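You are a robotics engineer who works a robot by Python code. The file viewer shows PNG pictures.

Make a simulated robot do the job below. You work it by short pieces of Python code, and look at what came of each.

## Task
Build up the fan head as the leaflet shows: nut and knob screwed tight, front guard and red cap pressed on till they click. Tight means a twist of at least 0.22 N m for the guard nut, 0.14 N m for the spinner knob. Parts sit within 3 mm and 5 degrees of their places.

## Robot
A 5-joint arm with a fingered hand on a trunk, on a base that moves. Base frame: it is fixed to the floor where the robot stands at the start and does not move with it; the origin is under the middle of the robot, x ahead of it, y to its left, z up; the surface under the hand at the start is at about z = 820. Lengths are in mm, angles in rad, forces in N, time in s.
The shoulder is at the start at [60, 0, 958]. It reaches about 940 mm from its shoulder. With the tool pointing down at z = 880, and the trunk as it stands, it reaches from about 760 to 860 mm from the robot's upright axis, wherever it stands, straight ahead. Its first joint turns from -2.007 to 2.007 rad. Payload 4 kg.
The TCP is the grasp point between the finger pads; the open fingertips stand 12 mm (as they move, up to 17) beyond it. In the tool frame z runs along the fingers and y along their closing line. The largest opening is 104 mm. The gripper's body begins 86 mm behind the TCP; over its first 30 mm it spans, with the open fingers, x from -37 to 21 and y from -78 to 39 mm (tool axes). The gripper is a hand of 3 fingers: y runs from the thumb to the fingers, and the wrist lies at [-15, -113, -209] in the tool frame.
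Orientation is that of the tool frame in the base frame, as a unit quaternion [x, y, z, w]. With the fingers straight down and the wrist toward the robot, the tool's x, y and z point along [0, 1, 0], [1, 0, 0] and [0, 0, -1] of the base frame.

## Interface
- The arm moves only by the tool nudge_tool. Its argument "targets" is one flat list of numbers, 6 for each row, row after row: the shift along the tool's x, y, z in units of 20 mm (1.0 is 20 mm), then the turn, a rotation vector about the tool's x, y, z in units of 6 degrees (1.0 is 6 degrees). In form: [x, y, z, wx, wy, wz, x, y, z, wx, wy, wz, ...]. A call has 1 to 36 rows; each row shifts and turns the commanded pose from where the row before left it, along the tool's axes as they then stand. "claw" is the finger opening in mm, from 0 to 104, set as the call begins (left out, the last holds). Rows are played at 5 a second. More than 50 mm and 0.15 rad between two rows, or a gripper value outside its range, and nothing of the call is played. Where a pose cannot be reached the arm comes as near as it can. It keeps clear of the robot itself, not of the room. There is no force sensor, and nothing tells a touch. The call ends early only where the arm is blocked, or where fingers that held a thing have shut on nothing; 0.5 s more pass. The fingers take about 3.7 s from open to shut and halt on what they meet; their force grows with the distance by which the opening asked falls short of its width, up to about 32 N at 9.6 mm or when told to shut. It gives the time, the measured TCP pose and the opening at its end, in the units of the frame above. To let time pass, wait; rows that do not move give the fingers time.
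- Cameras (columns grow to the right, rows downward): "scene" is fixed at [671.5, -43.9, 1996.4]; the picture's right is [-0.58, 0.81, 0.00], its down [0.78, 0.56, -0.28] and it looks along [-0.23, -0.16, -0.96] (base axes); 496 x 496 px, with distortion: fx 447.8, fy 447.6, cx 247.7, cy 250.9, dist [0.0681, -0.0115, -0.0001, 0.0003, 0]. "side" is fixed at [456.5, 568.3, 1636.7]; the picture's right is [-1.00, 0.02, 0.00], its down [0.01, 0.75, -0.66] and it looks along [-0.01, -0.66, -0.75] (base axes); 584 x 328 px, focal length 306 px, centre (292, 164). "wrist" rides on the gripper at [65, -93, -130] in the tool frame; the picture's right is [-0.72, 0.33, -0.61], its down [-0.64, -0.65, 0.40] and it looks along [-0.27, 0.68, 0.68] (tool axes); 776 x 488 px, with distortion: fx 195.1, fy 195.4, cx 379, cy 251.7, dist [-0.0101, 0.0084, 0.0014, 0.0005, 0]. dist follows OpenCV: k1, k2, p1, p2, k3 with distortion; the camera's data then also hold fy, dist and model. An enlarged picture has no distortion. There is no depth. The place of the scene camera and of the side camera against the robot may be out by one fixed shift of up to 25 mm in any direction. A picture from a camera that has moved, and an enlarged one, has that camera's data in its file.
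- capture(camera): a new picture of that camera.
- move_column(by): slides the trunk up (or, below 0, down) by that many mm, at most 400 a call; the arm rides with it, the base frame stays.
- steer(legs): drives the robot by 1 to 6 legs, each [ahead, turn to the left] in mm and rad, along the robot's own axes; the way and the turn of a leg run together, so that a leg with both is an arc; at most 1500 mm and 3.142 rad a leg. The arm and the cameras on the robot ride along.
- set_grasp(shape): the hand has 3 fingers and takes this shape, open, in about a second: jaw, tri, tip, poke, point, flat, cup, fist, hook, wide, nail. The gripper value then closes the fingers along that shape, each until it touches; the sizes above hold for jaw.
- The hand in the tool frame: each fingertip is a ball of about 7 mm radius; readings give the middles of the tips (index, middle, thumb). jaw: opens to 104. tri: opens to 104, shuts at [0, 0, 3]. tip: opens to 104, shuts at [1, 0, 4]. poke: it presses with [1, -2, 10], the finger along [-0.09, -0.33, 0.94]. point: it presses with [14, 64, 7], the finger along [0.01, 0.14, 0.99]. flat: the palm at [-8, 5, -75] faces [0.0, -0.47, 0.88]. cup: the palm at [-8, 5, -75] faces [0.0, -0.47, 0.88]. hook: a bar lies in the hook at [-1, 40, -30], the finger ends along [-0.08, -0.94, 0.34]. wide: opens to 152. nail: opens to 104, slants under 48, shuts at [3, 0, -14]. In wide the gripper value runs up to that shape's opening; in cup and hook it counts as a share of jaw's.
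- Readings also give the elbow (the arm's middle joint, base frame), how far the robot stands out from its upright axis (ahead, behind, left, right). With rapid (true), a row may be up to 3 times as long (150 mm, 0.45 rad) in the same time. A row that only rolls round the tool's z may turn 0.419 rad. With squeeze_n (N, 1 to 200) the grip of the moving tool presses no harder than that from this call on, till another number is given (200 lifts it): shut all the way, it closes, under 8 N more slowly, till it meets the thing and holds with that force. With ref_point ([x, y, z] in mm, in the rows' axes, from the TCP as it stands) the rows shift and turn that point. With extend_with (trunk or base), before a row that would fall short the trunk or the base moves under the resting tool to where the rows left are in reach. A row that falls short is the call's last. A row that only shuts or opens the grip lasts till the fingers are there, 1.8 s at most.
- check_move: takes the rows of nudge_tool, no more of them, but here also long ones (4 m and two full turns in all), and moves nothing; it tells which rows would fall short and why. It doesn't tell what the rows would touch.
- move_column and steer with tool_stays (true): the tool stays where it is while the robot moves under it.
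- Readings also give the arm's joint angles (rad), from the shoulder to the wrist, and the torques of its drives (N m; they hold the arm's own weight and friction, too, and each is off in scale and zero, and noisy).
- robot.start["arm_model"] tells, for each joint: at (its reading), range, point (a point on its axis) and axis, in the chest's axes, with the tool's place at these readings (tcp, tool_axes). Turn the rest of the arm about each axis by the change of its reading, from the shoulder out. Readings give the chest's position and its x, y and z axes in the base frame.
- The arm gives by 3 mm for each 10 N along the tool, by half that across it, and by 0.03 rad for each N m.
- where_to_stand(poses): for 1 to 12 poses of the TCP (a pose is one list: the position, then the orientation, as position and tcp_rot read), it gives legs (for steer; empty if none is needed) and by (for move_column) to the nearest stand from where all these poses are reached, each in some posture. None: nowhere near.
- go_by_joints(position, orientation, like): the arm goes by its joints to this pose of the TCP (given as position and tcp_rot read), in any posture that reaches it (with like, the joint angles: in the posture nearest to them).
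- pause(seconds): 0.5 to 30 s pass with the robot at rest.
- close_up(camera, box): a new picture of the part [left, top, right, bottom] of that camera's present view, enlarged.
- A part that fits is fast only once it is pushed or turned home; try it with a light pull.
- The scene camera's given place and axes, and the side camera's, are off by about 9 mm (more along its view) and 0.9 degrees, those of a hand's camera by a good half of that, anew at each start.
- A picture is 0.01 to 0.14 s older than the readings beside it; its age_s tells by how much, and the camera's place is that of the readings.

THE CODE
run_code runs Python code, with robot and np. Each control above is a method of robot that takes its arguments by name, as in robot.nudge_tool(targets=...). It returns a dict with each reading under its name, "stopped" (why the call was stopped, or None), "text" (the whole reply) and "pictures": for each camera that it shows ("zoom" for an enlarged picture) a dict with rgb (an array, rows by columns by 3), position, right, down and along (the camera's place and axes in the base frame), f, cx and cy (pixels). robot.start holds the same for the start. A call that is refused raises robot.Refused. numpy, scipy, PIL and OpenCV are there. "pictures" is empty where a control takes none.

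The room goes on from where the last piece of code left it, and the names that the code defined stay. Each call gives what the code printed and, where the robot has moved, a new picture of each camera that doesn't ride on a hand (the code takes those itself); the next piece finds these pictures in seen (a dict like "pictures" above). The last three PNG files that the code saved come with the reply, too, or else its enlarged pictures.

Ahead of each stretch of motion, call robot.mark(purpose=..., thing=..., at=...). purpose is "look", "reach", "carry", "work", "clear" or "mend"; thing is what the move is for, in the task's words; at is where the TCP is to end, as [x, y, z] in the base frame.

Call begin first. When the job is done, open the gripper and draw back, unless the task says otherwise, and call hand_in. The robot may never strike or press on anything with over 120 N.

Request:
begin()

```text
The code runs in /workdir/runs/start0.
time: 0.0
position: [580.6, -341.7, 1202.9]
tcp_rot: [0.885, 0.466, -0.001, 0.0]
width: 103.6
shape: jaw
fingertips: [[6.2, 58.0, 2.6], [-10.4, 59.4, 3.5], [1.0, -58.7, 1.7]]
joint angles: [0.604, 0.52, 0.0, 0.634, 0.0, 1.344, -0.003]
joint torques: [0.58, -17.52, 0.07, -6.54, 0.03, -0.55, 0.06]
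elbow: [224.3, -116.9, 1232.3]
trunk travel left (down, up): [-471.0, 519.0]
robot x, y, heading: [-0.7, -0.7, -0.002]
stands out: [644.0, 286.0, 326.0, 401.0]
chest position: [-0.1, 0.1, 957.5]
chest axes: [[1.0, 0.0, 0.0], [0.0, 1.0, 0.0], [0.0, 0.0, 1.0]]
at 0 s; pictures: scene, side
```

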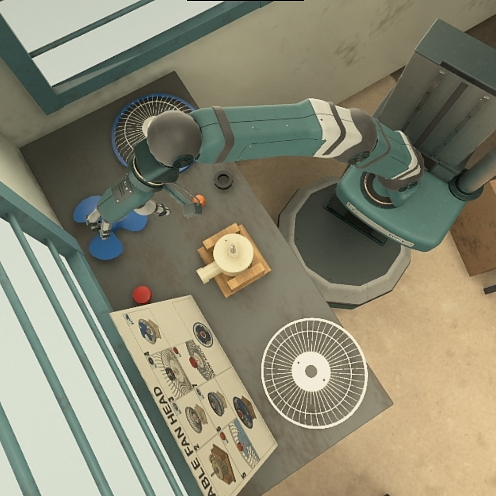

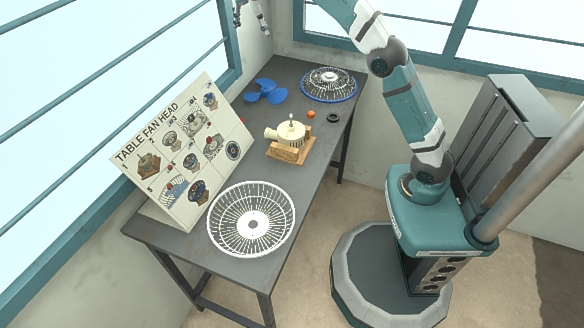

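```python
from PIL import Image
import cv2, json
print({k:v for k,v in robot.start.items() if k not in ('pictures','text')})
def save(p,name,scale=1):
    im=Image.fromarray(np.asarray(p['rgb']).astype(np.uint8))
    if scale!=1: im=im.resize((int(im.width*scale),int(im.height*scale)),Image.LANCZOS)
    im.save(name)
r=robot.close_up(camera='side',box=[100,60,270,240]); z1=r['pictures']['zoom']; print({k:(v if k!='rgb' else v.shape) for k,v in z1.items()})
save(z1,'a.png')
r=robot.close_up(camera='scene',box=[100,285,300,495]); z2=r['pictures']['zoom']; print({k:(v if k!='rgb' else v.shape) for k,v in z2.items()})
save(z2,'b.png')
r=robot.capture(camera='wrist'); w=r['pictures']['wrist']; print({k:(v if k!='rgb' else v.shape) for k,v in w.items()})
save(w,'c.png')
```

```text
{'stopped': None, 'time': 0.0, 'position': [580.6, -341.7, 1202.9], 'tcp_rot': [0.885, 0.466, -0.001, 0.0], 'width': 103.6, 'shape': 'jaw', 'fingertips': [[6.2, 58.0, 2.6], [-10.4, 59.4, 3.5], [1.0, -58.7, 1.7]], 'joint angles': [0.604, 0.52, 0.0, 0.634, 0.0, 1.344, -0.003], 'joint torques': [0.58, -17.52, 0.07, -6.54, 0.03, -0.55, 0.06], 'elbow': [224.3, -116.9, 1232.3], 'trunk travel left (down, up)': [-471.0, 519.0], 'robot x, y, heading': [-0.7, -0.7, -0.002], 'stands out': [644.0, 286.0, 326.0, 401.0], 'chest position': [-0.1, 0.1, 957.5], 'chest axes': [[1.0, 0.0, 0.0], [0.0, 1.0, 0.0], [0.0, 0.0, 1.0]], 'arm_model': {'at': [0.60458, 0.51958, 0.0, 0.63286, 0.0, 1.34321, -0.00367], 'range': [[-1.95477, 1.95477], [-0.31416, 2.70526], [0.0, 0.0], [0.03491, 2.56563], [0.0, 0.0], [-2.00713, 2.00713], [-3.00197, 3.00197]], 'point': [[60.0, 0.0, -99.9], [60.0, 0.0, 0.1], [101.6, -28.7, 88.4], [225.3, -114.2, 276.1], [298.1, -164.5, 356.3], [479.4, -289.8, 454.3], [514.1, -313.7, 398.4]], 'axis': [[0.0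, 0.0, -1.0], [0.5684, 0.8228, 0.0], [0.0, 0.0, 0.0], [0.5684, 0.8228, 0.0], [0.0, 0.0, 0.0], [0.5684, 0.8228, 0.0], [0.4953, -0.3421, -0.7985]], 'slides': [False, False, False, False, False, False, False], 'tcp': [581.3, -341.9, 245.1], 'tool_axes': [[0.5659, 0.8244, -0.0022], [0.8244, -0.5659, 0.0002], [-0.0011, -0.0019, -1.0]]}}
{'position': array([ 456.5,  568.3, 1636.7]), 'right': array([-0.9998,  0.0186,  0.    ]), 'down': array([ 0.014 ,  0.75  , -0.6613]), 'along': array([-0.0123, -0.6612, -0.7501]), 'f': 558.3, 'cx': 487.0, 'cy': 189.5, 'age_s': 0.037, 'rgb': (328, 584, 3)}
{'position': array([ 671.5,  -43.9, 1996.4]), 'right': array([-0.5823,  0.813 ,  0.    ]), 'down': array([ 0.781 ,  0.5594, -0.2778]), 'along': array([-0.2259, -0.1618, -0.9606]), 'f': 1079.7, 'cx': 361.6, 'cy': -81.8, 'age_s': 0.031, 'rgb': (496, 496, 3)}
{'position': array([ 539.2, -236.2, 1332.5]), 'right': array([-0.1377, -0.7761,  0.6154]), 'down': array([-0.9009, -0.16  , -0.4033]), 'along': array([ 0.4115, -0.6099, -0.6772]), 'f': 195.1, 'cx': 379.0, 'cy': 251.7, 'fy': 195.4, 'dist': array([-0.0101,  0.0084,  0.0014,  0.0005,  0.    ]), 'model': 'radial', 'age_s': 0.034, 'rgb': (488, 776, 3)}
at 0 s; pictures: a.png, b.png, c.png
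```

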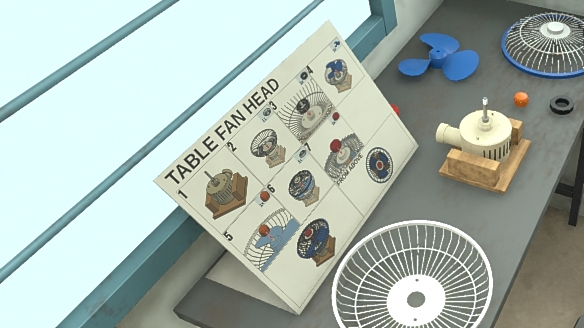

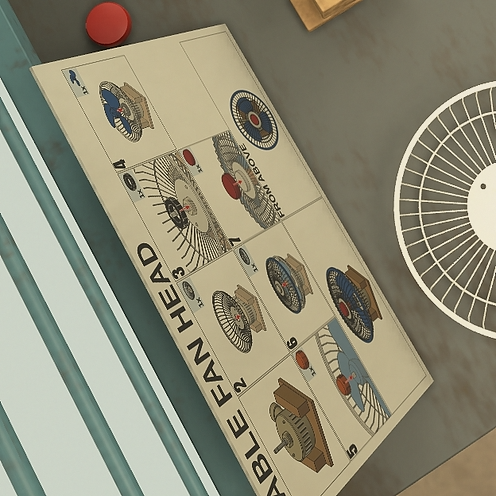

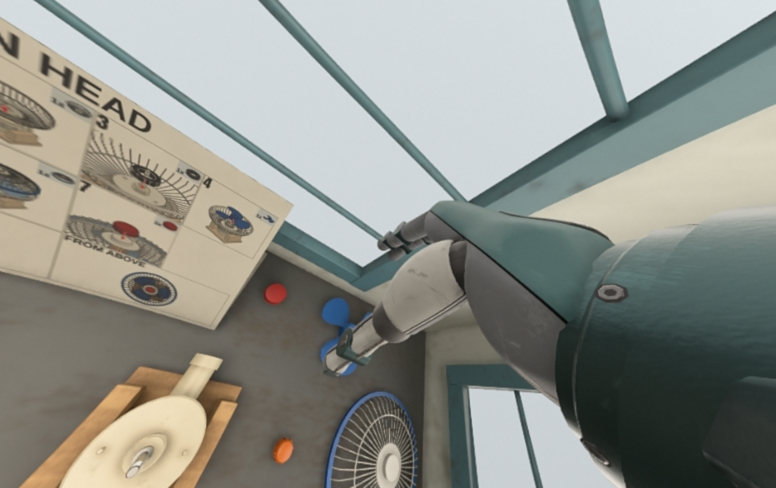

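```python
def zoom(cam,box):
    r=robot.close_up(camera=cam,box=[float(b) for b in box]); return r['pictures']['zoom']
def ray(p,u,v):
    if 'dist' in p:
        K=np.array([[p['f'],0,p['cx']],[0,p.get('fy',p['f']),p['cy']],[0,0,1]])
        q=cv2.undistortPointsIter(np.array([[[u,v]]],float),K,np.array(p['dist']),None,None,(3,100,1e-9))[0,0]
    else: q=[(u-p['cx'])/p['f'],(v-p['cy'])/p['f']]
    d=np.array(p['right'])*q[0]+np.array(p['down'])*q[1]+np.array(p['along'])
    return np.array(p['position'],float),d/np.linalg.norm(d)
def atz(p,u,v,z):
    o,d=ray(p,u,v); return o+d*(z-o[2])/d[2]
def proj(p,X):
    X=np.atleast_2d(np.array(X,float))-np.array(p['position'])
    x=X@np.array(p['right']);y=X@np.array(p['down']);z=X@np.array(p['along'])
    x=x/z;y=y/z
    if 'dist' in p:
        k1,k2,p1,p2,k3=p['dist'];r2=x*x+y*y;s=1+k1*r2+k2*r2**2+k3*r2**3
        x,y=x*s+2*p1*x*y+p2*(r2+2*x*x),y*s+p1*(r2+2*y*y)+2*p2*x*y
    return np.c_[x*p['f']+p['cx'],y*p.get('fy',p['f'])+p['cy']]
def tri(obs):
    A=np.zeros((3,3));b=np.zeros(3);R=[]
    for p,u,v in obs:
        o,d=ray(p,u,v);M=np.eye(3)-np.outer(d,d);A+=M;b+=M@o;R.append((o,M))
    X=np.linalg.solve(A,b); return X,[round(float(np.linalg.norm(M@(X-o))),1) for o,M in R]
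C=[tri([(z1,330,20),(z2,30,66)]),tri([(z1,419,145),(z2,225,24)]),tri([(z1,299,315),(z2,434,381)])]
print(C)
TR,BR,BL=[c[0] for c in C]
# rectified mosaics from 6x zooms
def rect(cam,u0,u1,v0,v1,ppm=5):
    ex=BR-BL; ey=BR-TR; TL=BL-ey
    W=int(np.linalg.norm(ex)*(u1-u0)*ppm);H=int(np.linalg.norm(ey)*(v1-v0)*ppm)
    uu,vv=np.meshgrid(np.linspace(u0,u1,W),np.linspace(v0,v1,H))
    P=TL+uu.reshape(-1,1)*ex+vv.reshape(-1,1)*ey
    base=w if cam=='wrist' else robot.start['pictures'][cam]
    q=proj(base,P)
    hh,ww=base['rgb'].shape[:2]
    z=zoom(cam,[max(0,q[:,0].min()),max(0,q[:,1].min()),min(ww,q[:,0].max()),min(hh,q[:,1].max())])
    q=proj(z,P).astype(np.float32)
    return cv2.remap(z['rgb'],q[:,0].reshape(H,W),q[:,1].reshape(H,W),cv2.INTER_CUBIC)
for cam,n in (('side','a.png'),('scene','b.png')):
    rows=[]
    for j in range(3):
        row=[rect(cam,i*.25-0.01,i*.25+.26,.16+j*.28,.16+j*.28+.30,3.4) for i in range(4)]
        rows.append(np.hstack([cv2.resize(x,(460,400)) for x in row]))
    Image.fromarray(np.vstack(rows)).save(n)
```

```text
[(array([ 728.1747511 , -354.08426939, 1070.30687334]), [1.2, 1.2]), (array([ 583.03991525, -296.26513424,  804.21178164]), [3.0, 3.0]), (array([753.92937063, 104.73155343, 805.17685311]), [5.9, 5.9])]
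at 0 s; pictures: a.png, b.png
```

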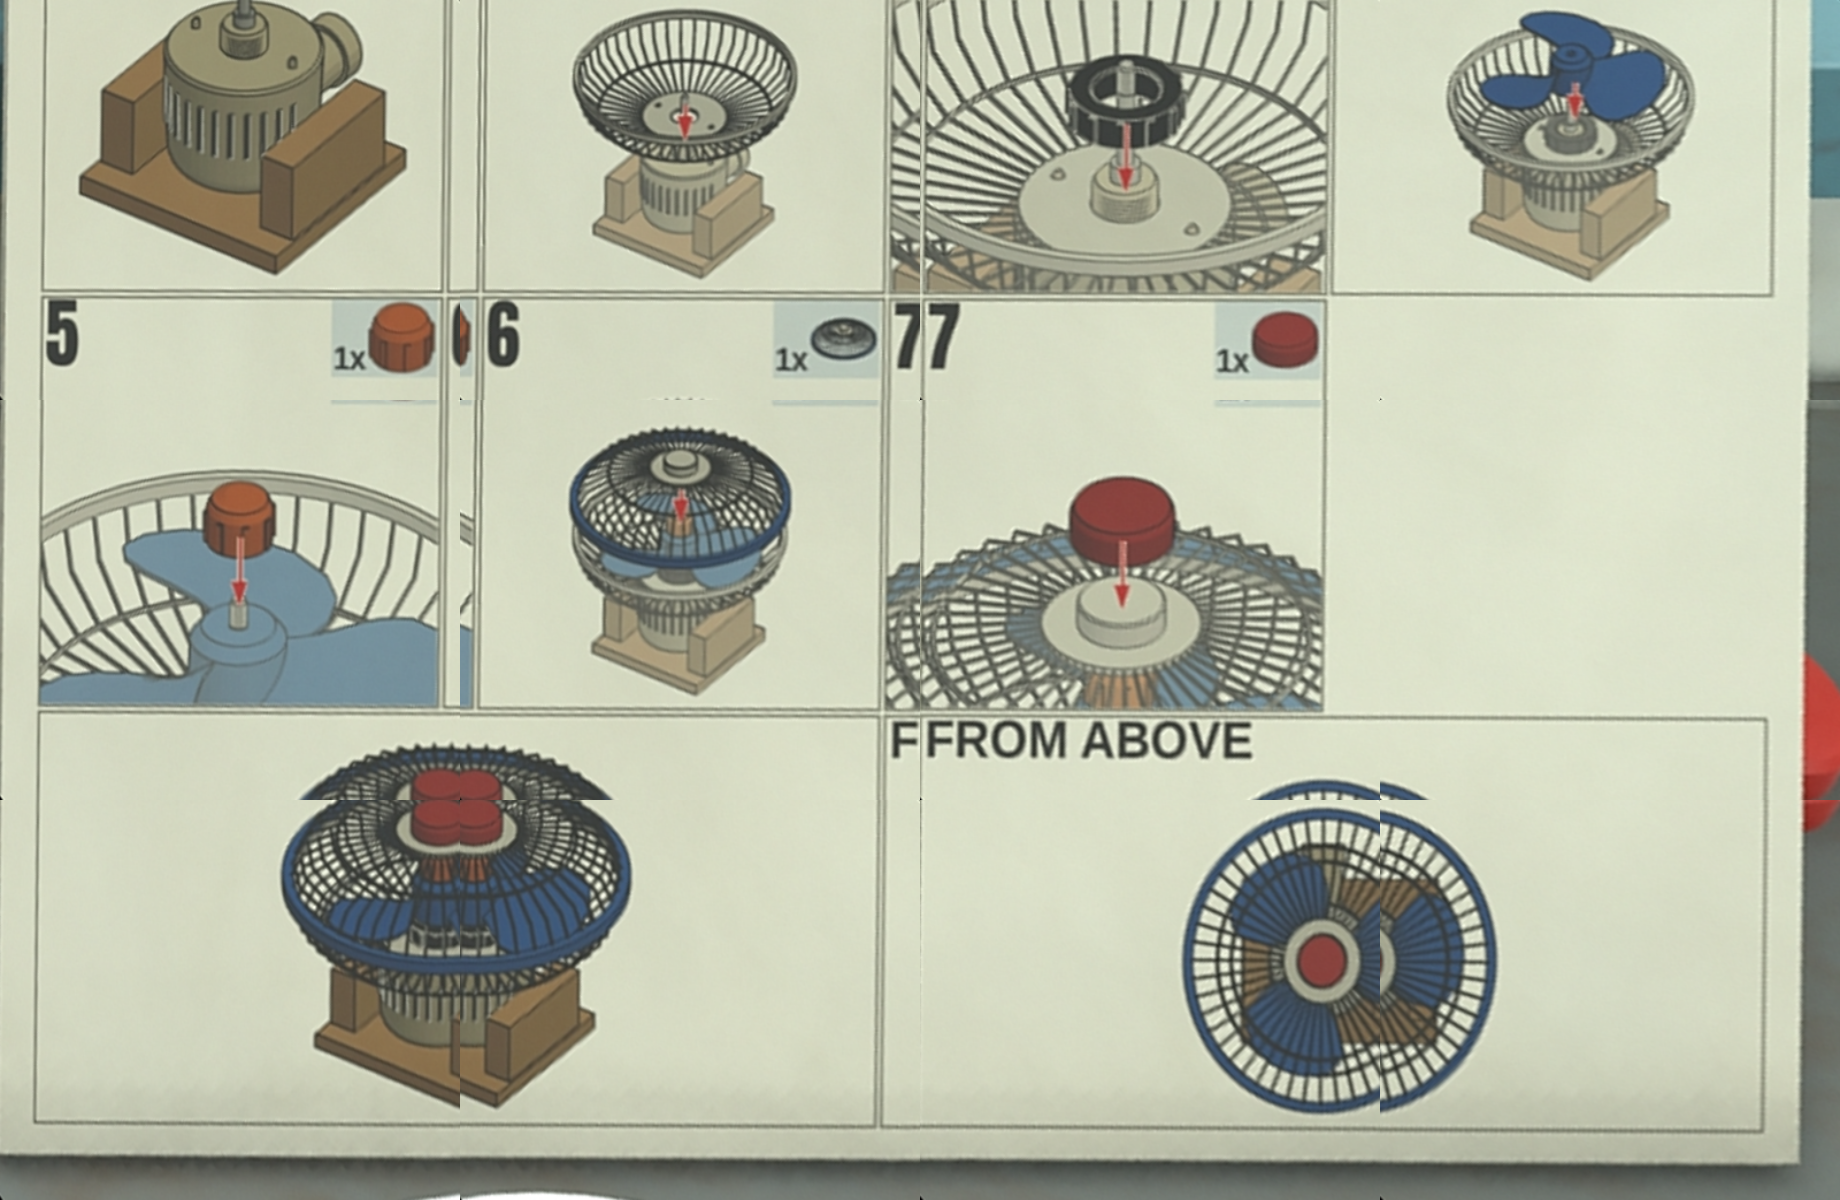

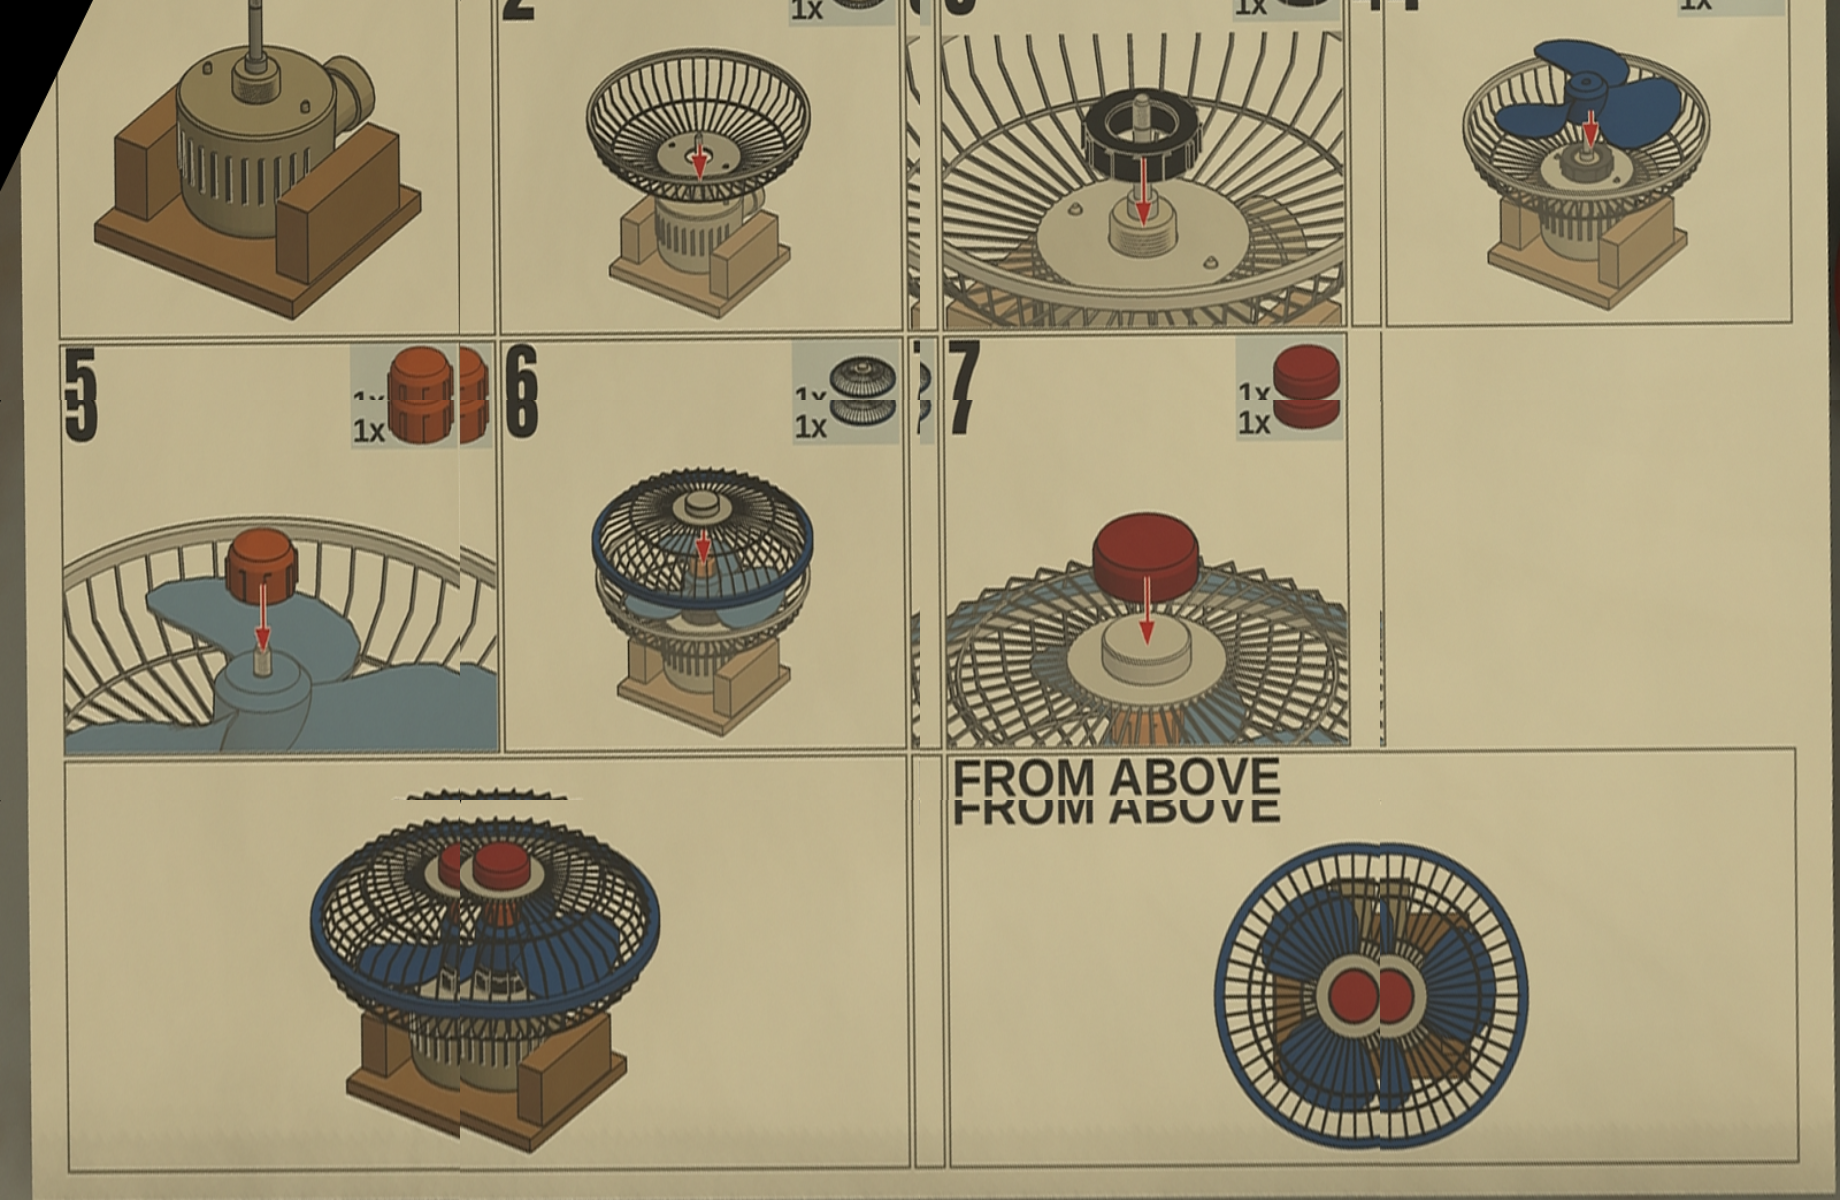

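```python
S0=robot.start['pictures']
def zc(cam,u,v,k=6):
    W,H={'scene':(496,496),'side':(584,328),'wrist':(776,488)}[cam]
    hw,hh=W/k/2,H/k/2
    u=min(max(u,hw),W-hw); v=min(max(v,hh),H-hh)
    return zoom(cam,[u-hw,v-hh,u+hw,v+hh])
def tile(ps,name,cols=2,scale=1):
    ims=[p['rgb'] if isinstance(p,dict) else p for p in ps]
    if scale!=1: ims=[cv2.resize(i,None,fx=scale,fy=scale,interpolation=cv2.INTER_CUBIC) for i in ims]
    H=max(i.shape[0] for i in ims);W=max(i.shape[1] for i in ims)
    rows=(len(ims)+cols-1)//cols
    out=np.zeros((rows*H,cols*W,3),np.uint8)
    for k,i in enumerate(ims): out[k//cols*H:k//cols*H+i.shape[0],k%cols*W:k%cols*W+i.shape[1]]=i
    Image.fromarray(out).save(name)
Z={}
Z['m_sc']=zc('scene',233,258); Z['m_si']=zc('side',290,136)
Z['m_w']=zc('wrist',145,440,4)
save(Z['m_sc'],'a.png',2);save(Z['m_si'],'b.png',2);save(Z['m_w'],'c.png',1.5)
```

```text
at 0 s; pictures: a.png, b.png, c.png
```

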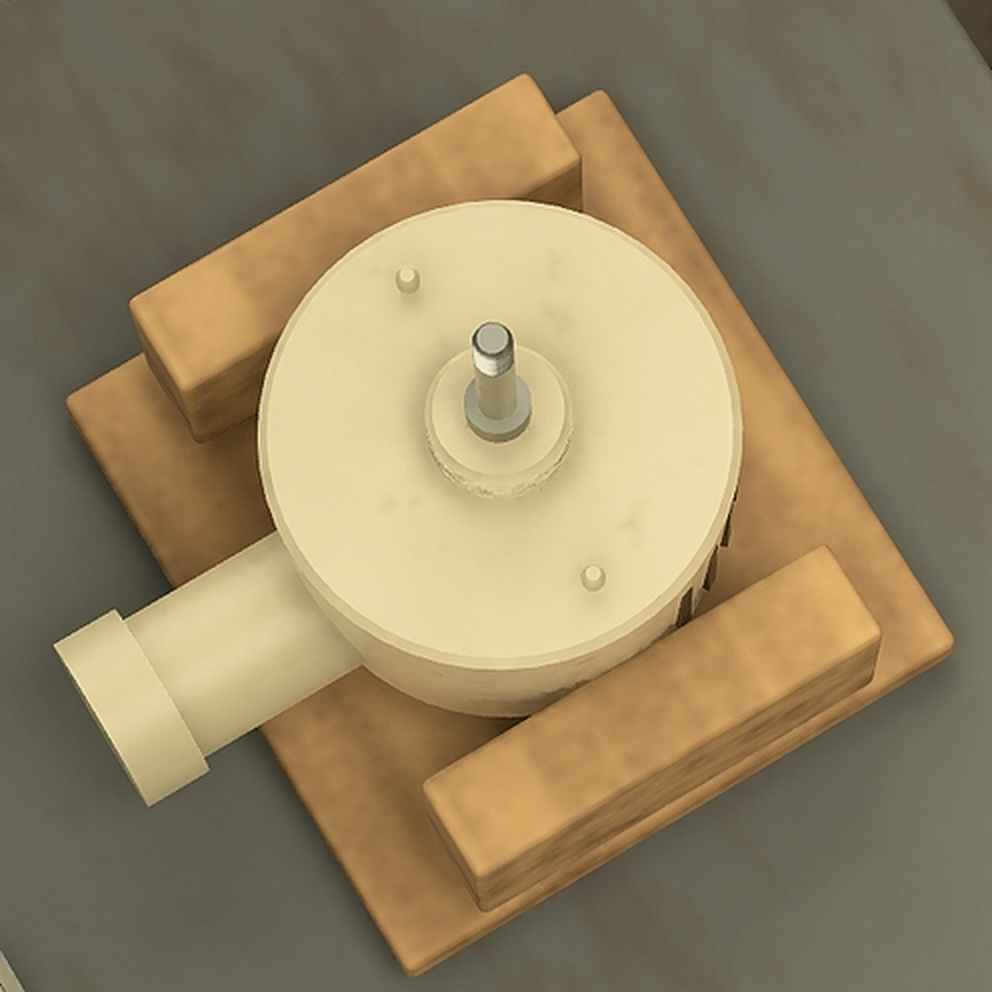

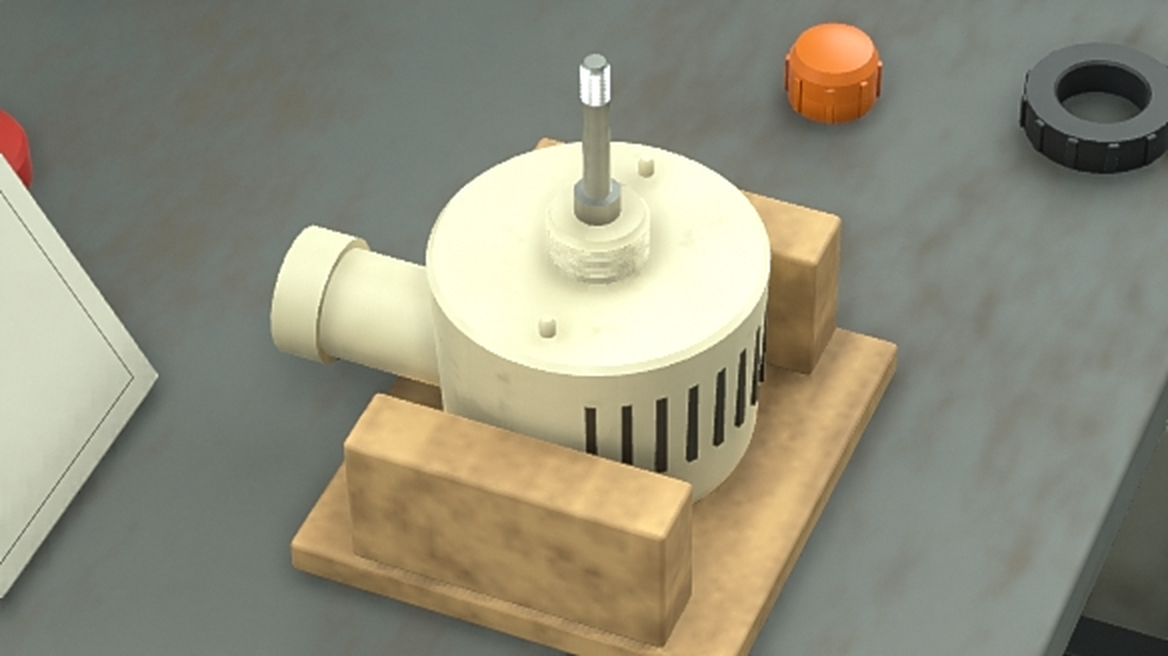

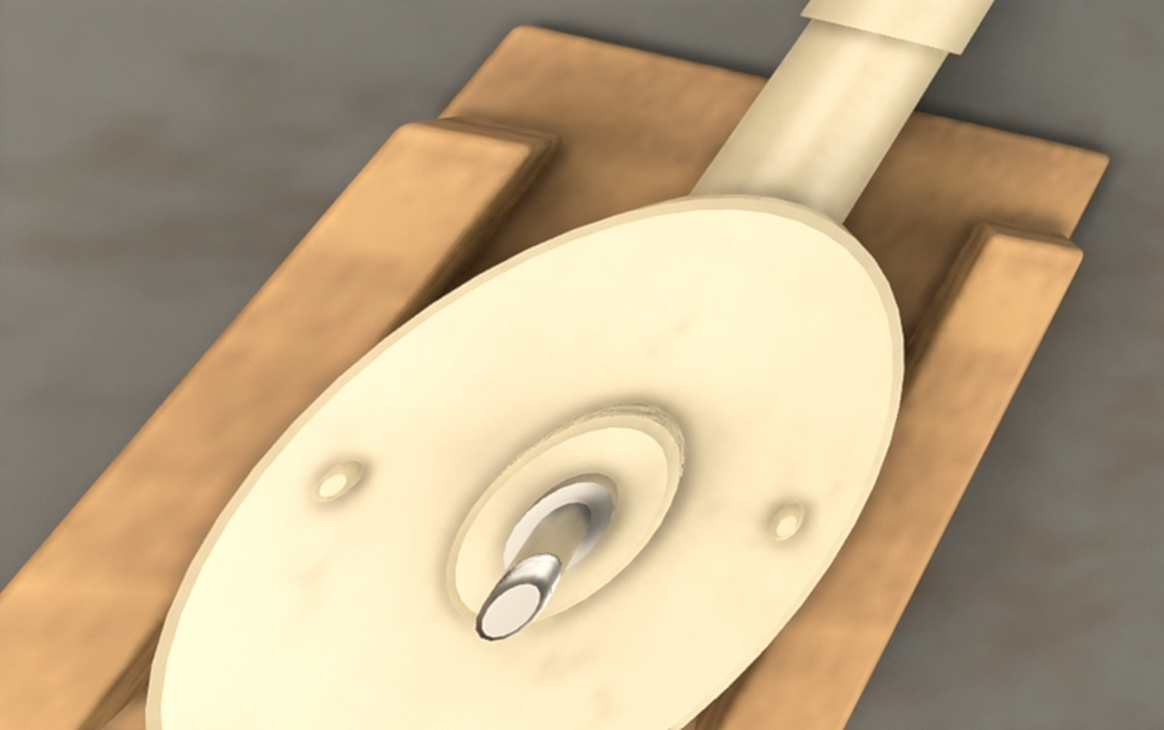

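```python
Z['g_sc']=zc('scene',314,373,4); Z['g_si']=zc('side',251,219,4)
save(Z['g_sc'],'a.png',2);save(Z['g_si'],'b.png',2)
Z['n_sc']=zc('scene',212,190,6); Z['n_si']=zc('side',322,116,6)
Z['b_sc']=zc('scene',110,228,6); Z['b_si']=zc('side',266,92,6)
Z['f_sc']=zc('scene',155,135,5); Z['f_si']=zc('side',328,84,6)
Z['c_sc']=zc('scene',142,295,6); Z['c_si']=zc('side',242,121,6)
tile([Z[k] for k in ('n_sc','b_sc','f_sc','n_si','b_si','f_si')],'c.png',3)
```

```text
at 0 s; pictures: a.png, b.png, c.png
```

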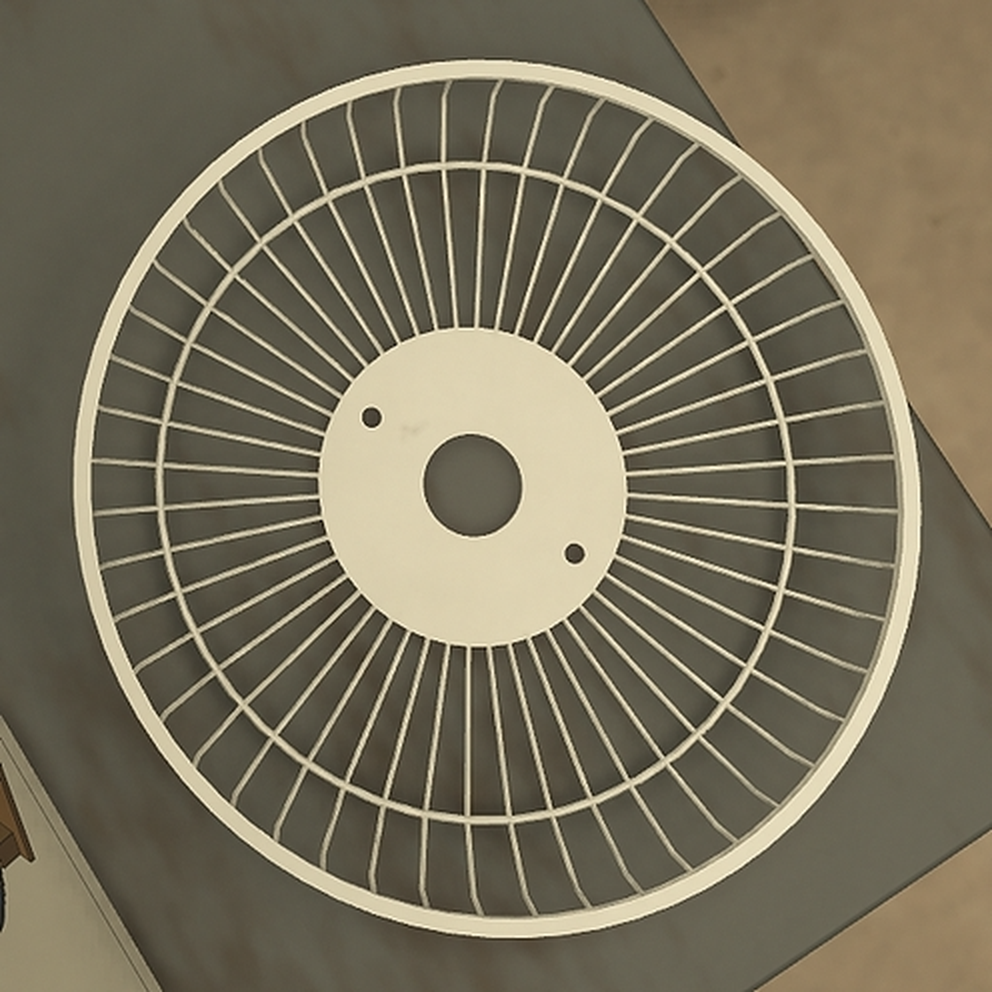

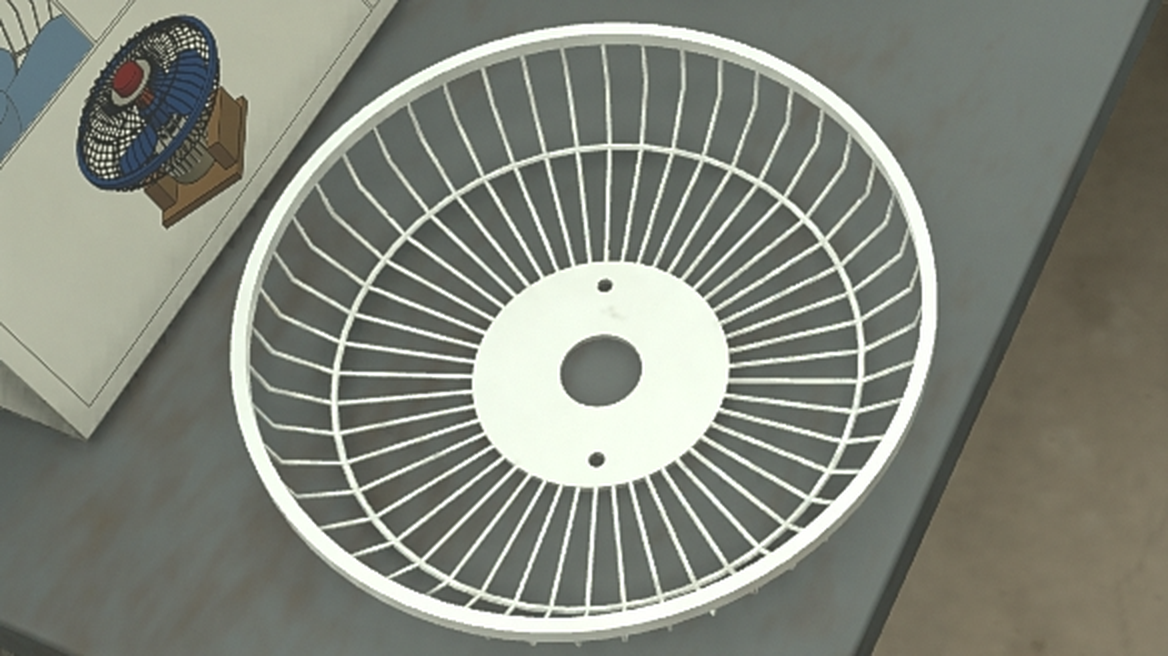

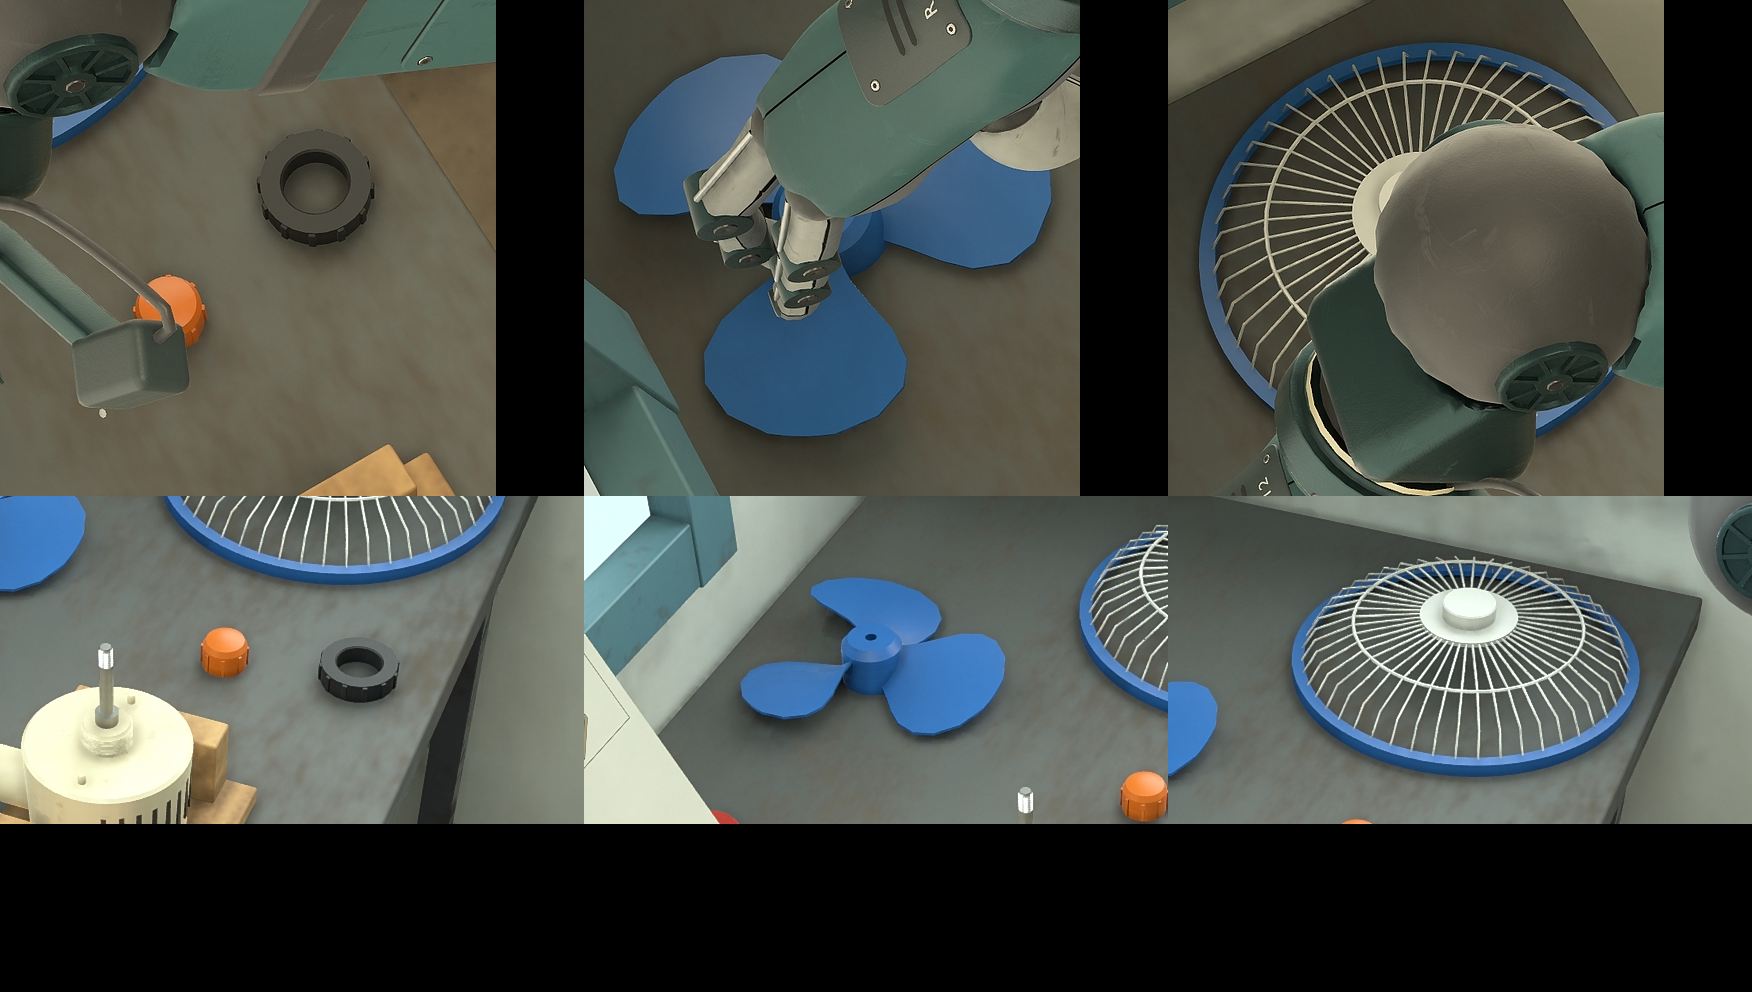

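```python
Z['h_si']=zc('side',252,22,6); Z['h_sc']=zc('scene',130,200,5); Z['h_w']=zc('wrist',400,300,2.5)
save(Z['h_si'],'a.png',2);save(Z['h_sc'],'b.png',2);save(Z['h_w'],'c.png',1.5)
def P(k,u,v,s): return (Z[k],(u+.5)/s-.5,(v+.5)/s-.5)
for n,a,b,c in [('tip',(492,338),(595,61),(511,611)),('pinA',(407,275),(646,161),(787,524)),('pinB',(593,573),(547,320),(333,485))]:
    print(n,tri([P('m_sc',*a,2),P('m_si',*b,2)]),tri([P('m_sc',*a,2),P('m_si',*b,2),P('m_w',*c,1.5)]))
for n,a,b in [('hA',(371,417),(605,285)),('hB',(574.5,553),(597,459)),('hC',(473,484),(601,370))]:
    print(n,tri([P('g_sc',*a,2),P('g_si',*b,2)]))
print([m for m in dir(robot) if not m.startswith('_')])
```

```text
tip (array([ 441.4448032 , -255.02738047,  964.93861131]), [3.8, 3.8]) (array([ 452.88011037, -225.2808004 ,  995.9759287 ]), [24.8, 9.8, 23.7])
pinA (array([ 425.12810188, -292.46626938,  895.15182558]), [4.1, 4.1]) (array([ 437.41490089, -259.38307624,  929.20194462]), [26.7, 9.1, 25.6])
pinB (array([ 455.7844802 , -221.08244413,  896.25067817]), [4.3, 4.3]) (array([ 466.98900055, -191.58229107,  933.4516304 ]), [25.3, 11.0, 23.0])
hA (array([563.71806496,  37.28057073, 800.52626875]), [5.7, 5.7])
hB (array([561.36802292, 113.73134443, 800.40936999]), [6.2, 6.2])
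hC (array([562.40296157,  75.63470662, 800.55800301]), [6.1, 6.1])
['Refused', 'start']
at 0 s; pictures: a.png, b.png, c.png
```

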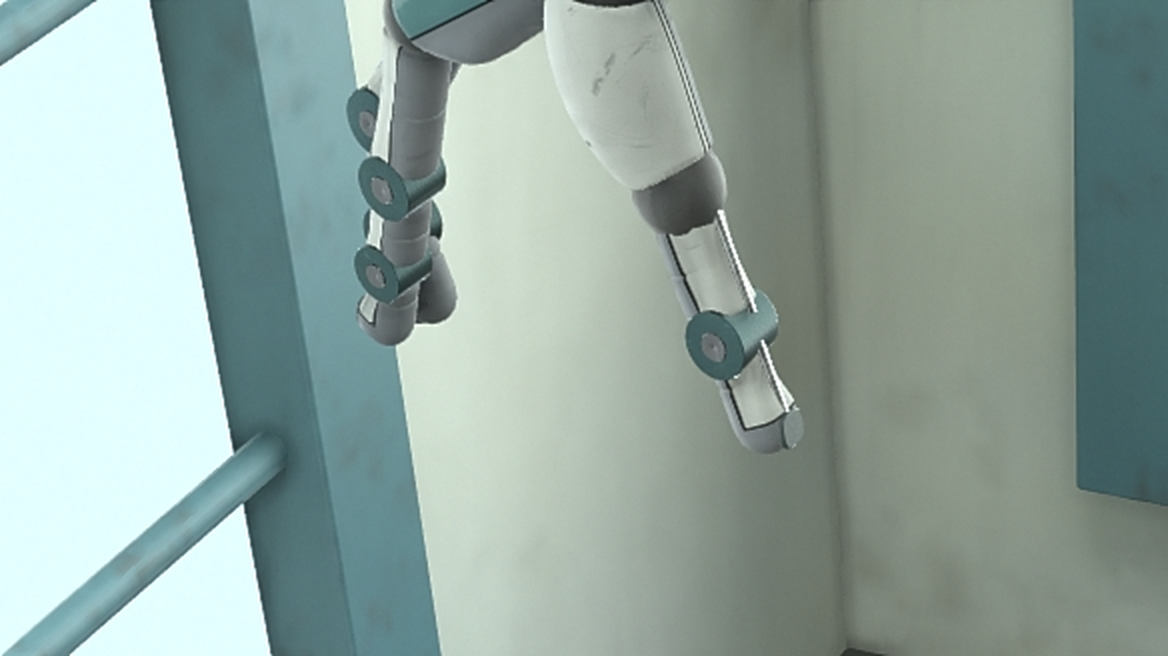

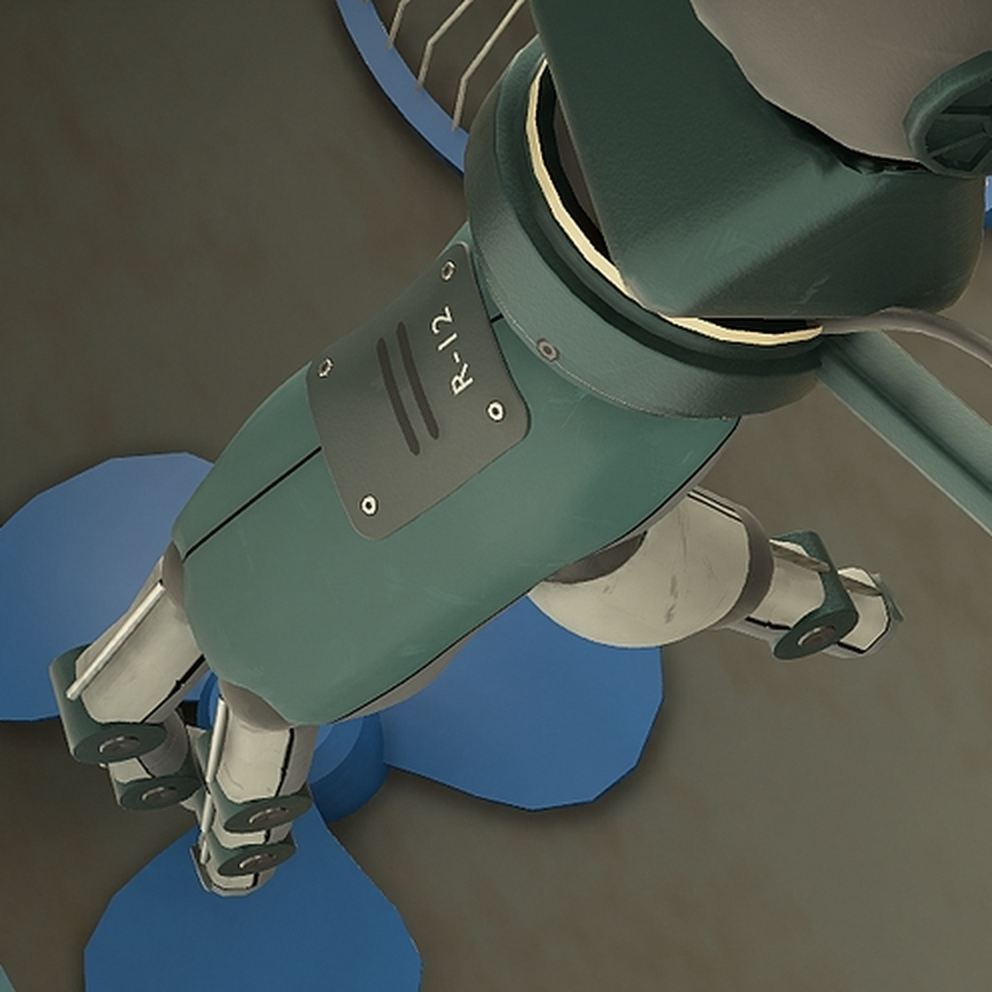

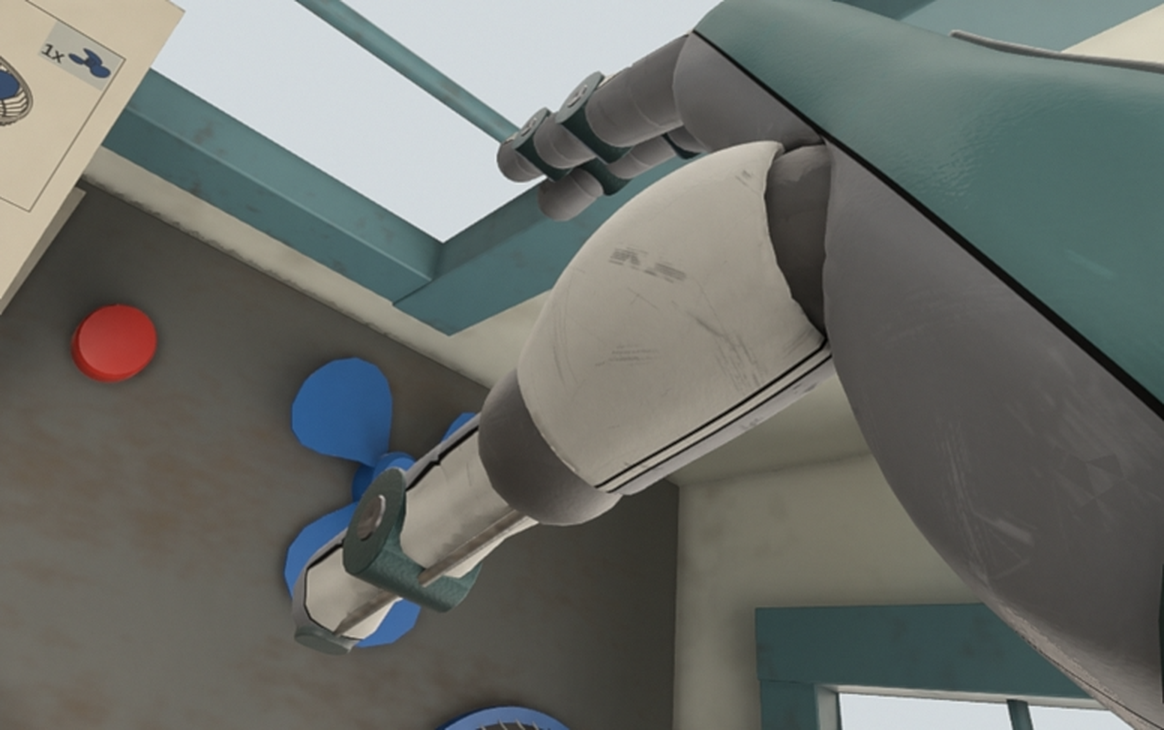

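```python
Z['l1_sc']=zc('scene',190,295); Z['l1_si']=zc('side',254,140); Z['l1_w']=zc('wrist',240,310)
Z['l2_sc']=zc('scene',110,312); Z['l2_si']=zc('side',206,71); Z['l2_w']=zc('wrist',285,210)
tile([Z[k] for k in ('l1_sc','l1_si','l1_w','l2_sc','l2_si','l2_w')],'a.png',2)
Z['t1_sc']=zc('scene',392,404); Z['t1_si']=zc('side',270,292)
Z['t2_sc']=zc('scene',175,71); Z['t2_si']=zc('side',366,74)
Z['t3_sc']=zc('scene',20,148); Z['t3_si']=zc('side',275,54)
tile([Z[k] for k in ('t1_sc','t1_si','t2_sc','t2_si','t3_sc','t3_si')],'b.png',2)
Z['f_w']=zc('wrist',340,440,4); save(Z['f_w'],'c.png',1.5)
```

```text
at 0 s; pictures: a.png, b.png, c.png
```

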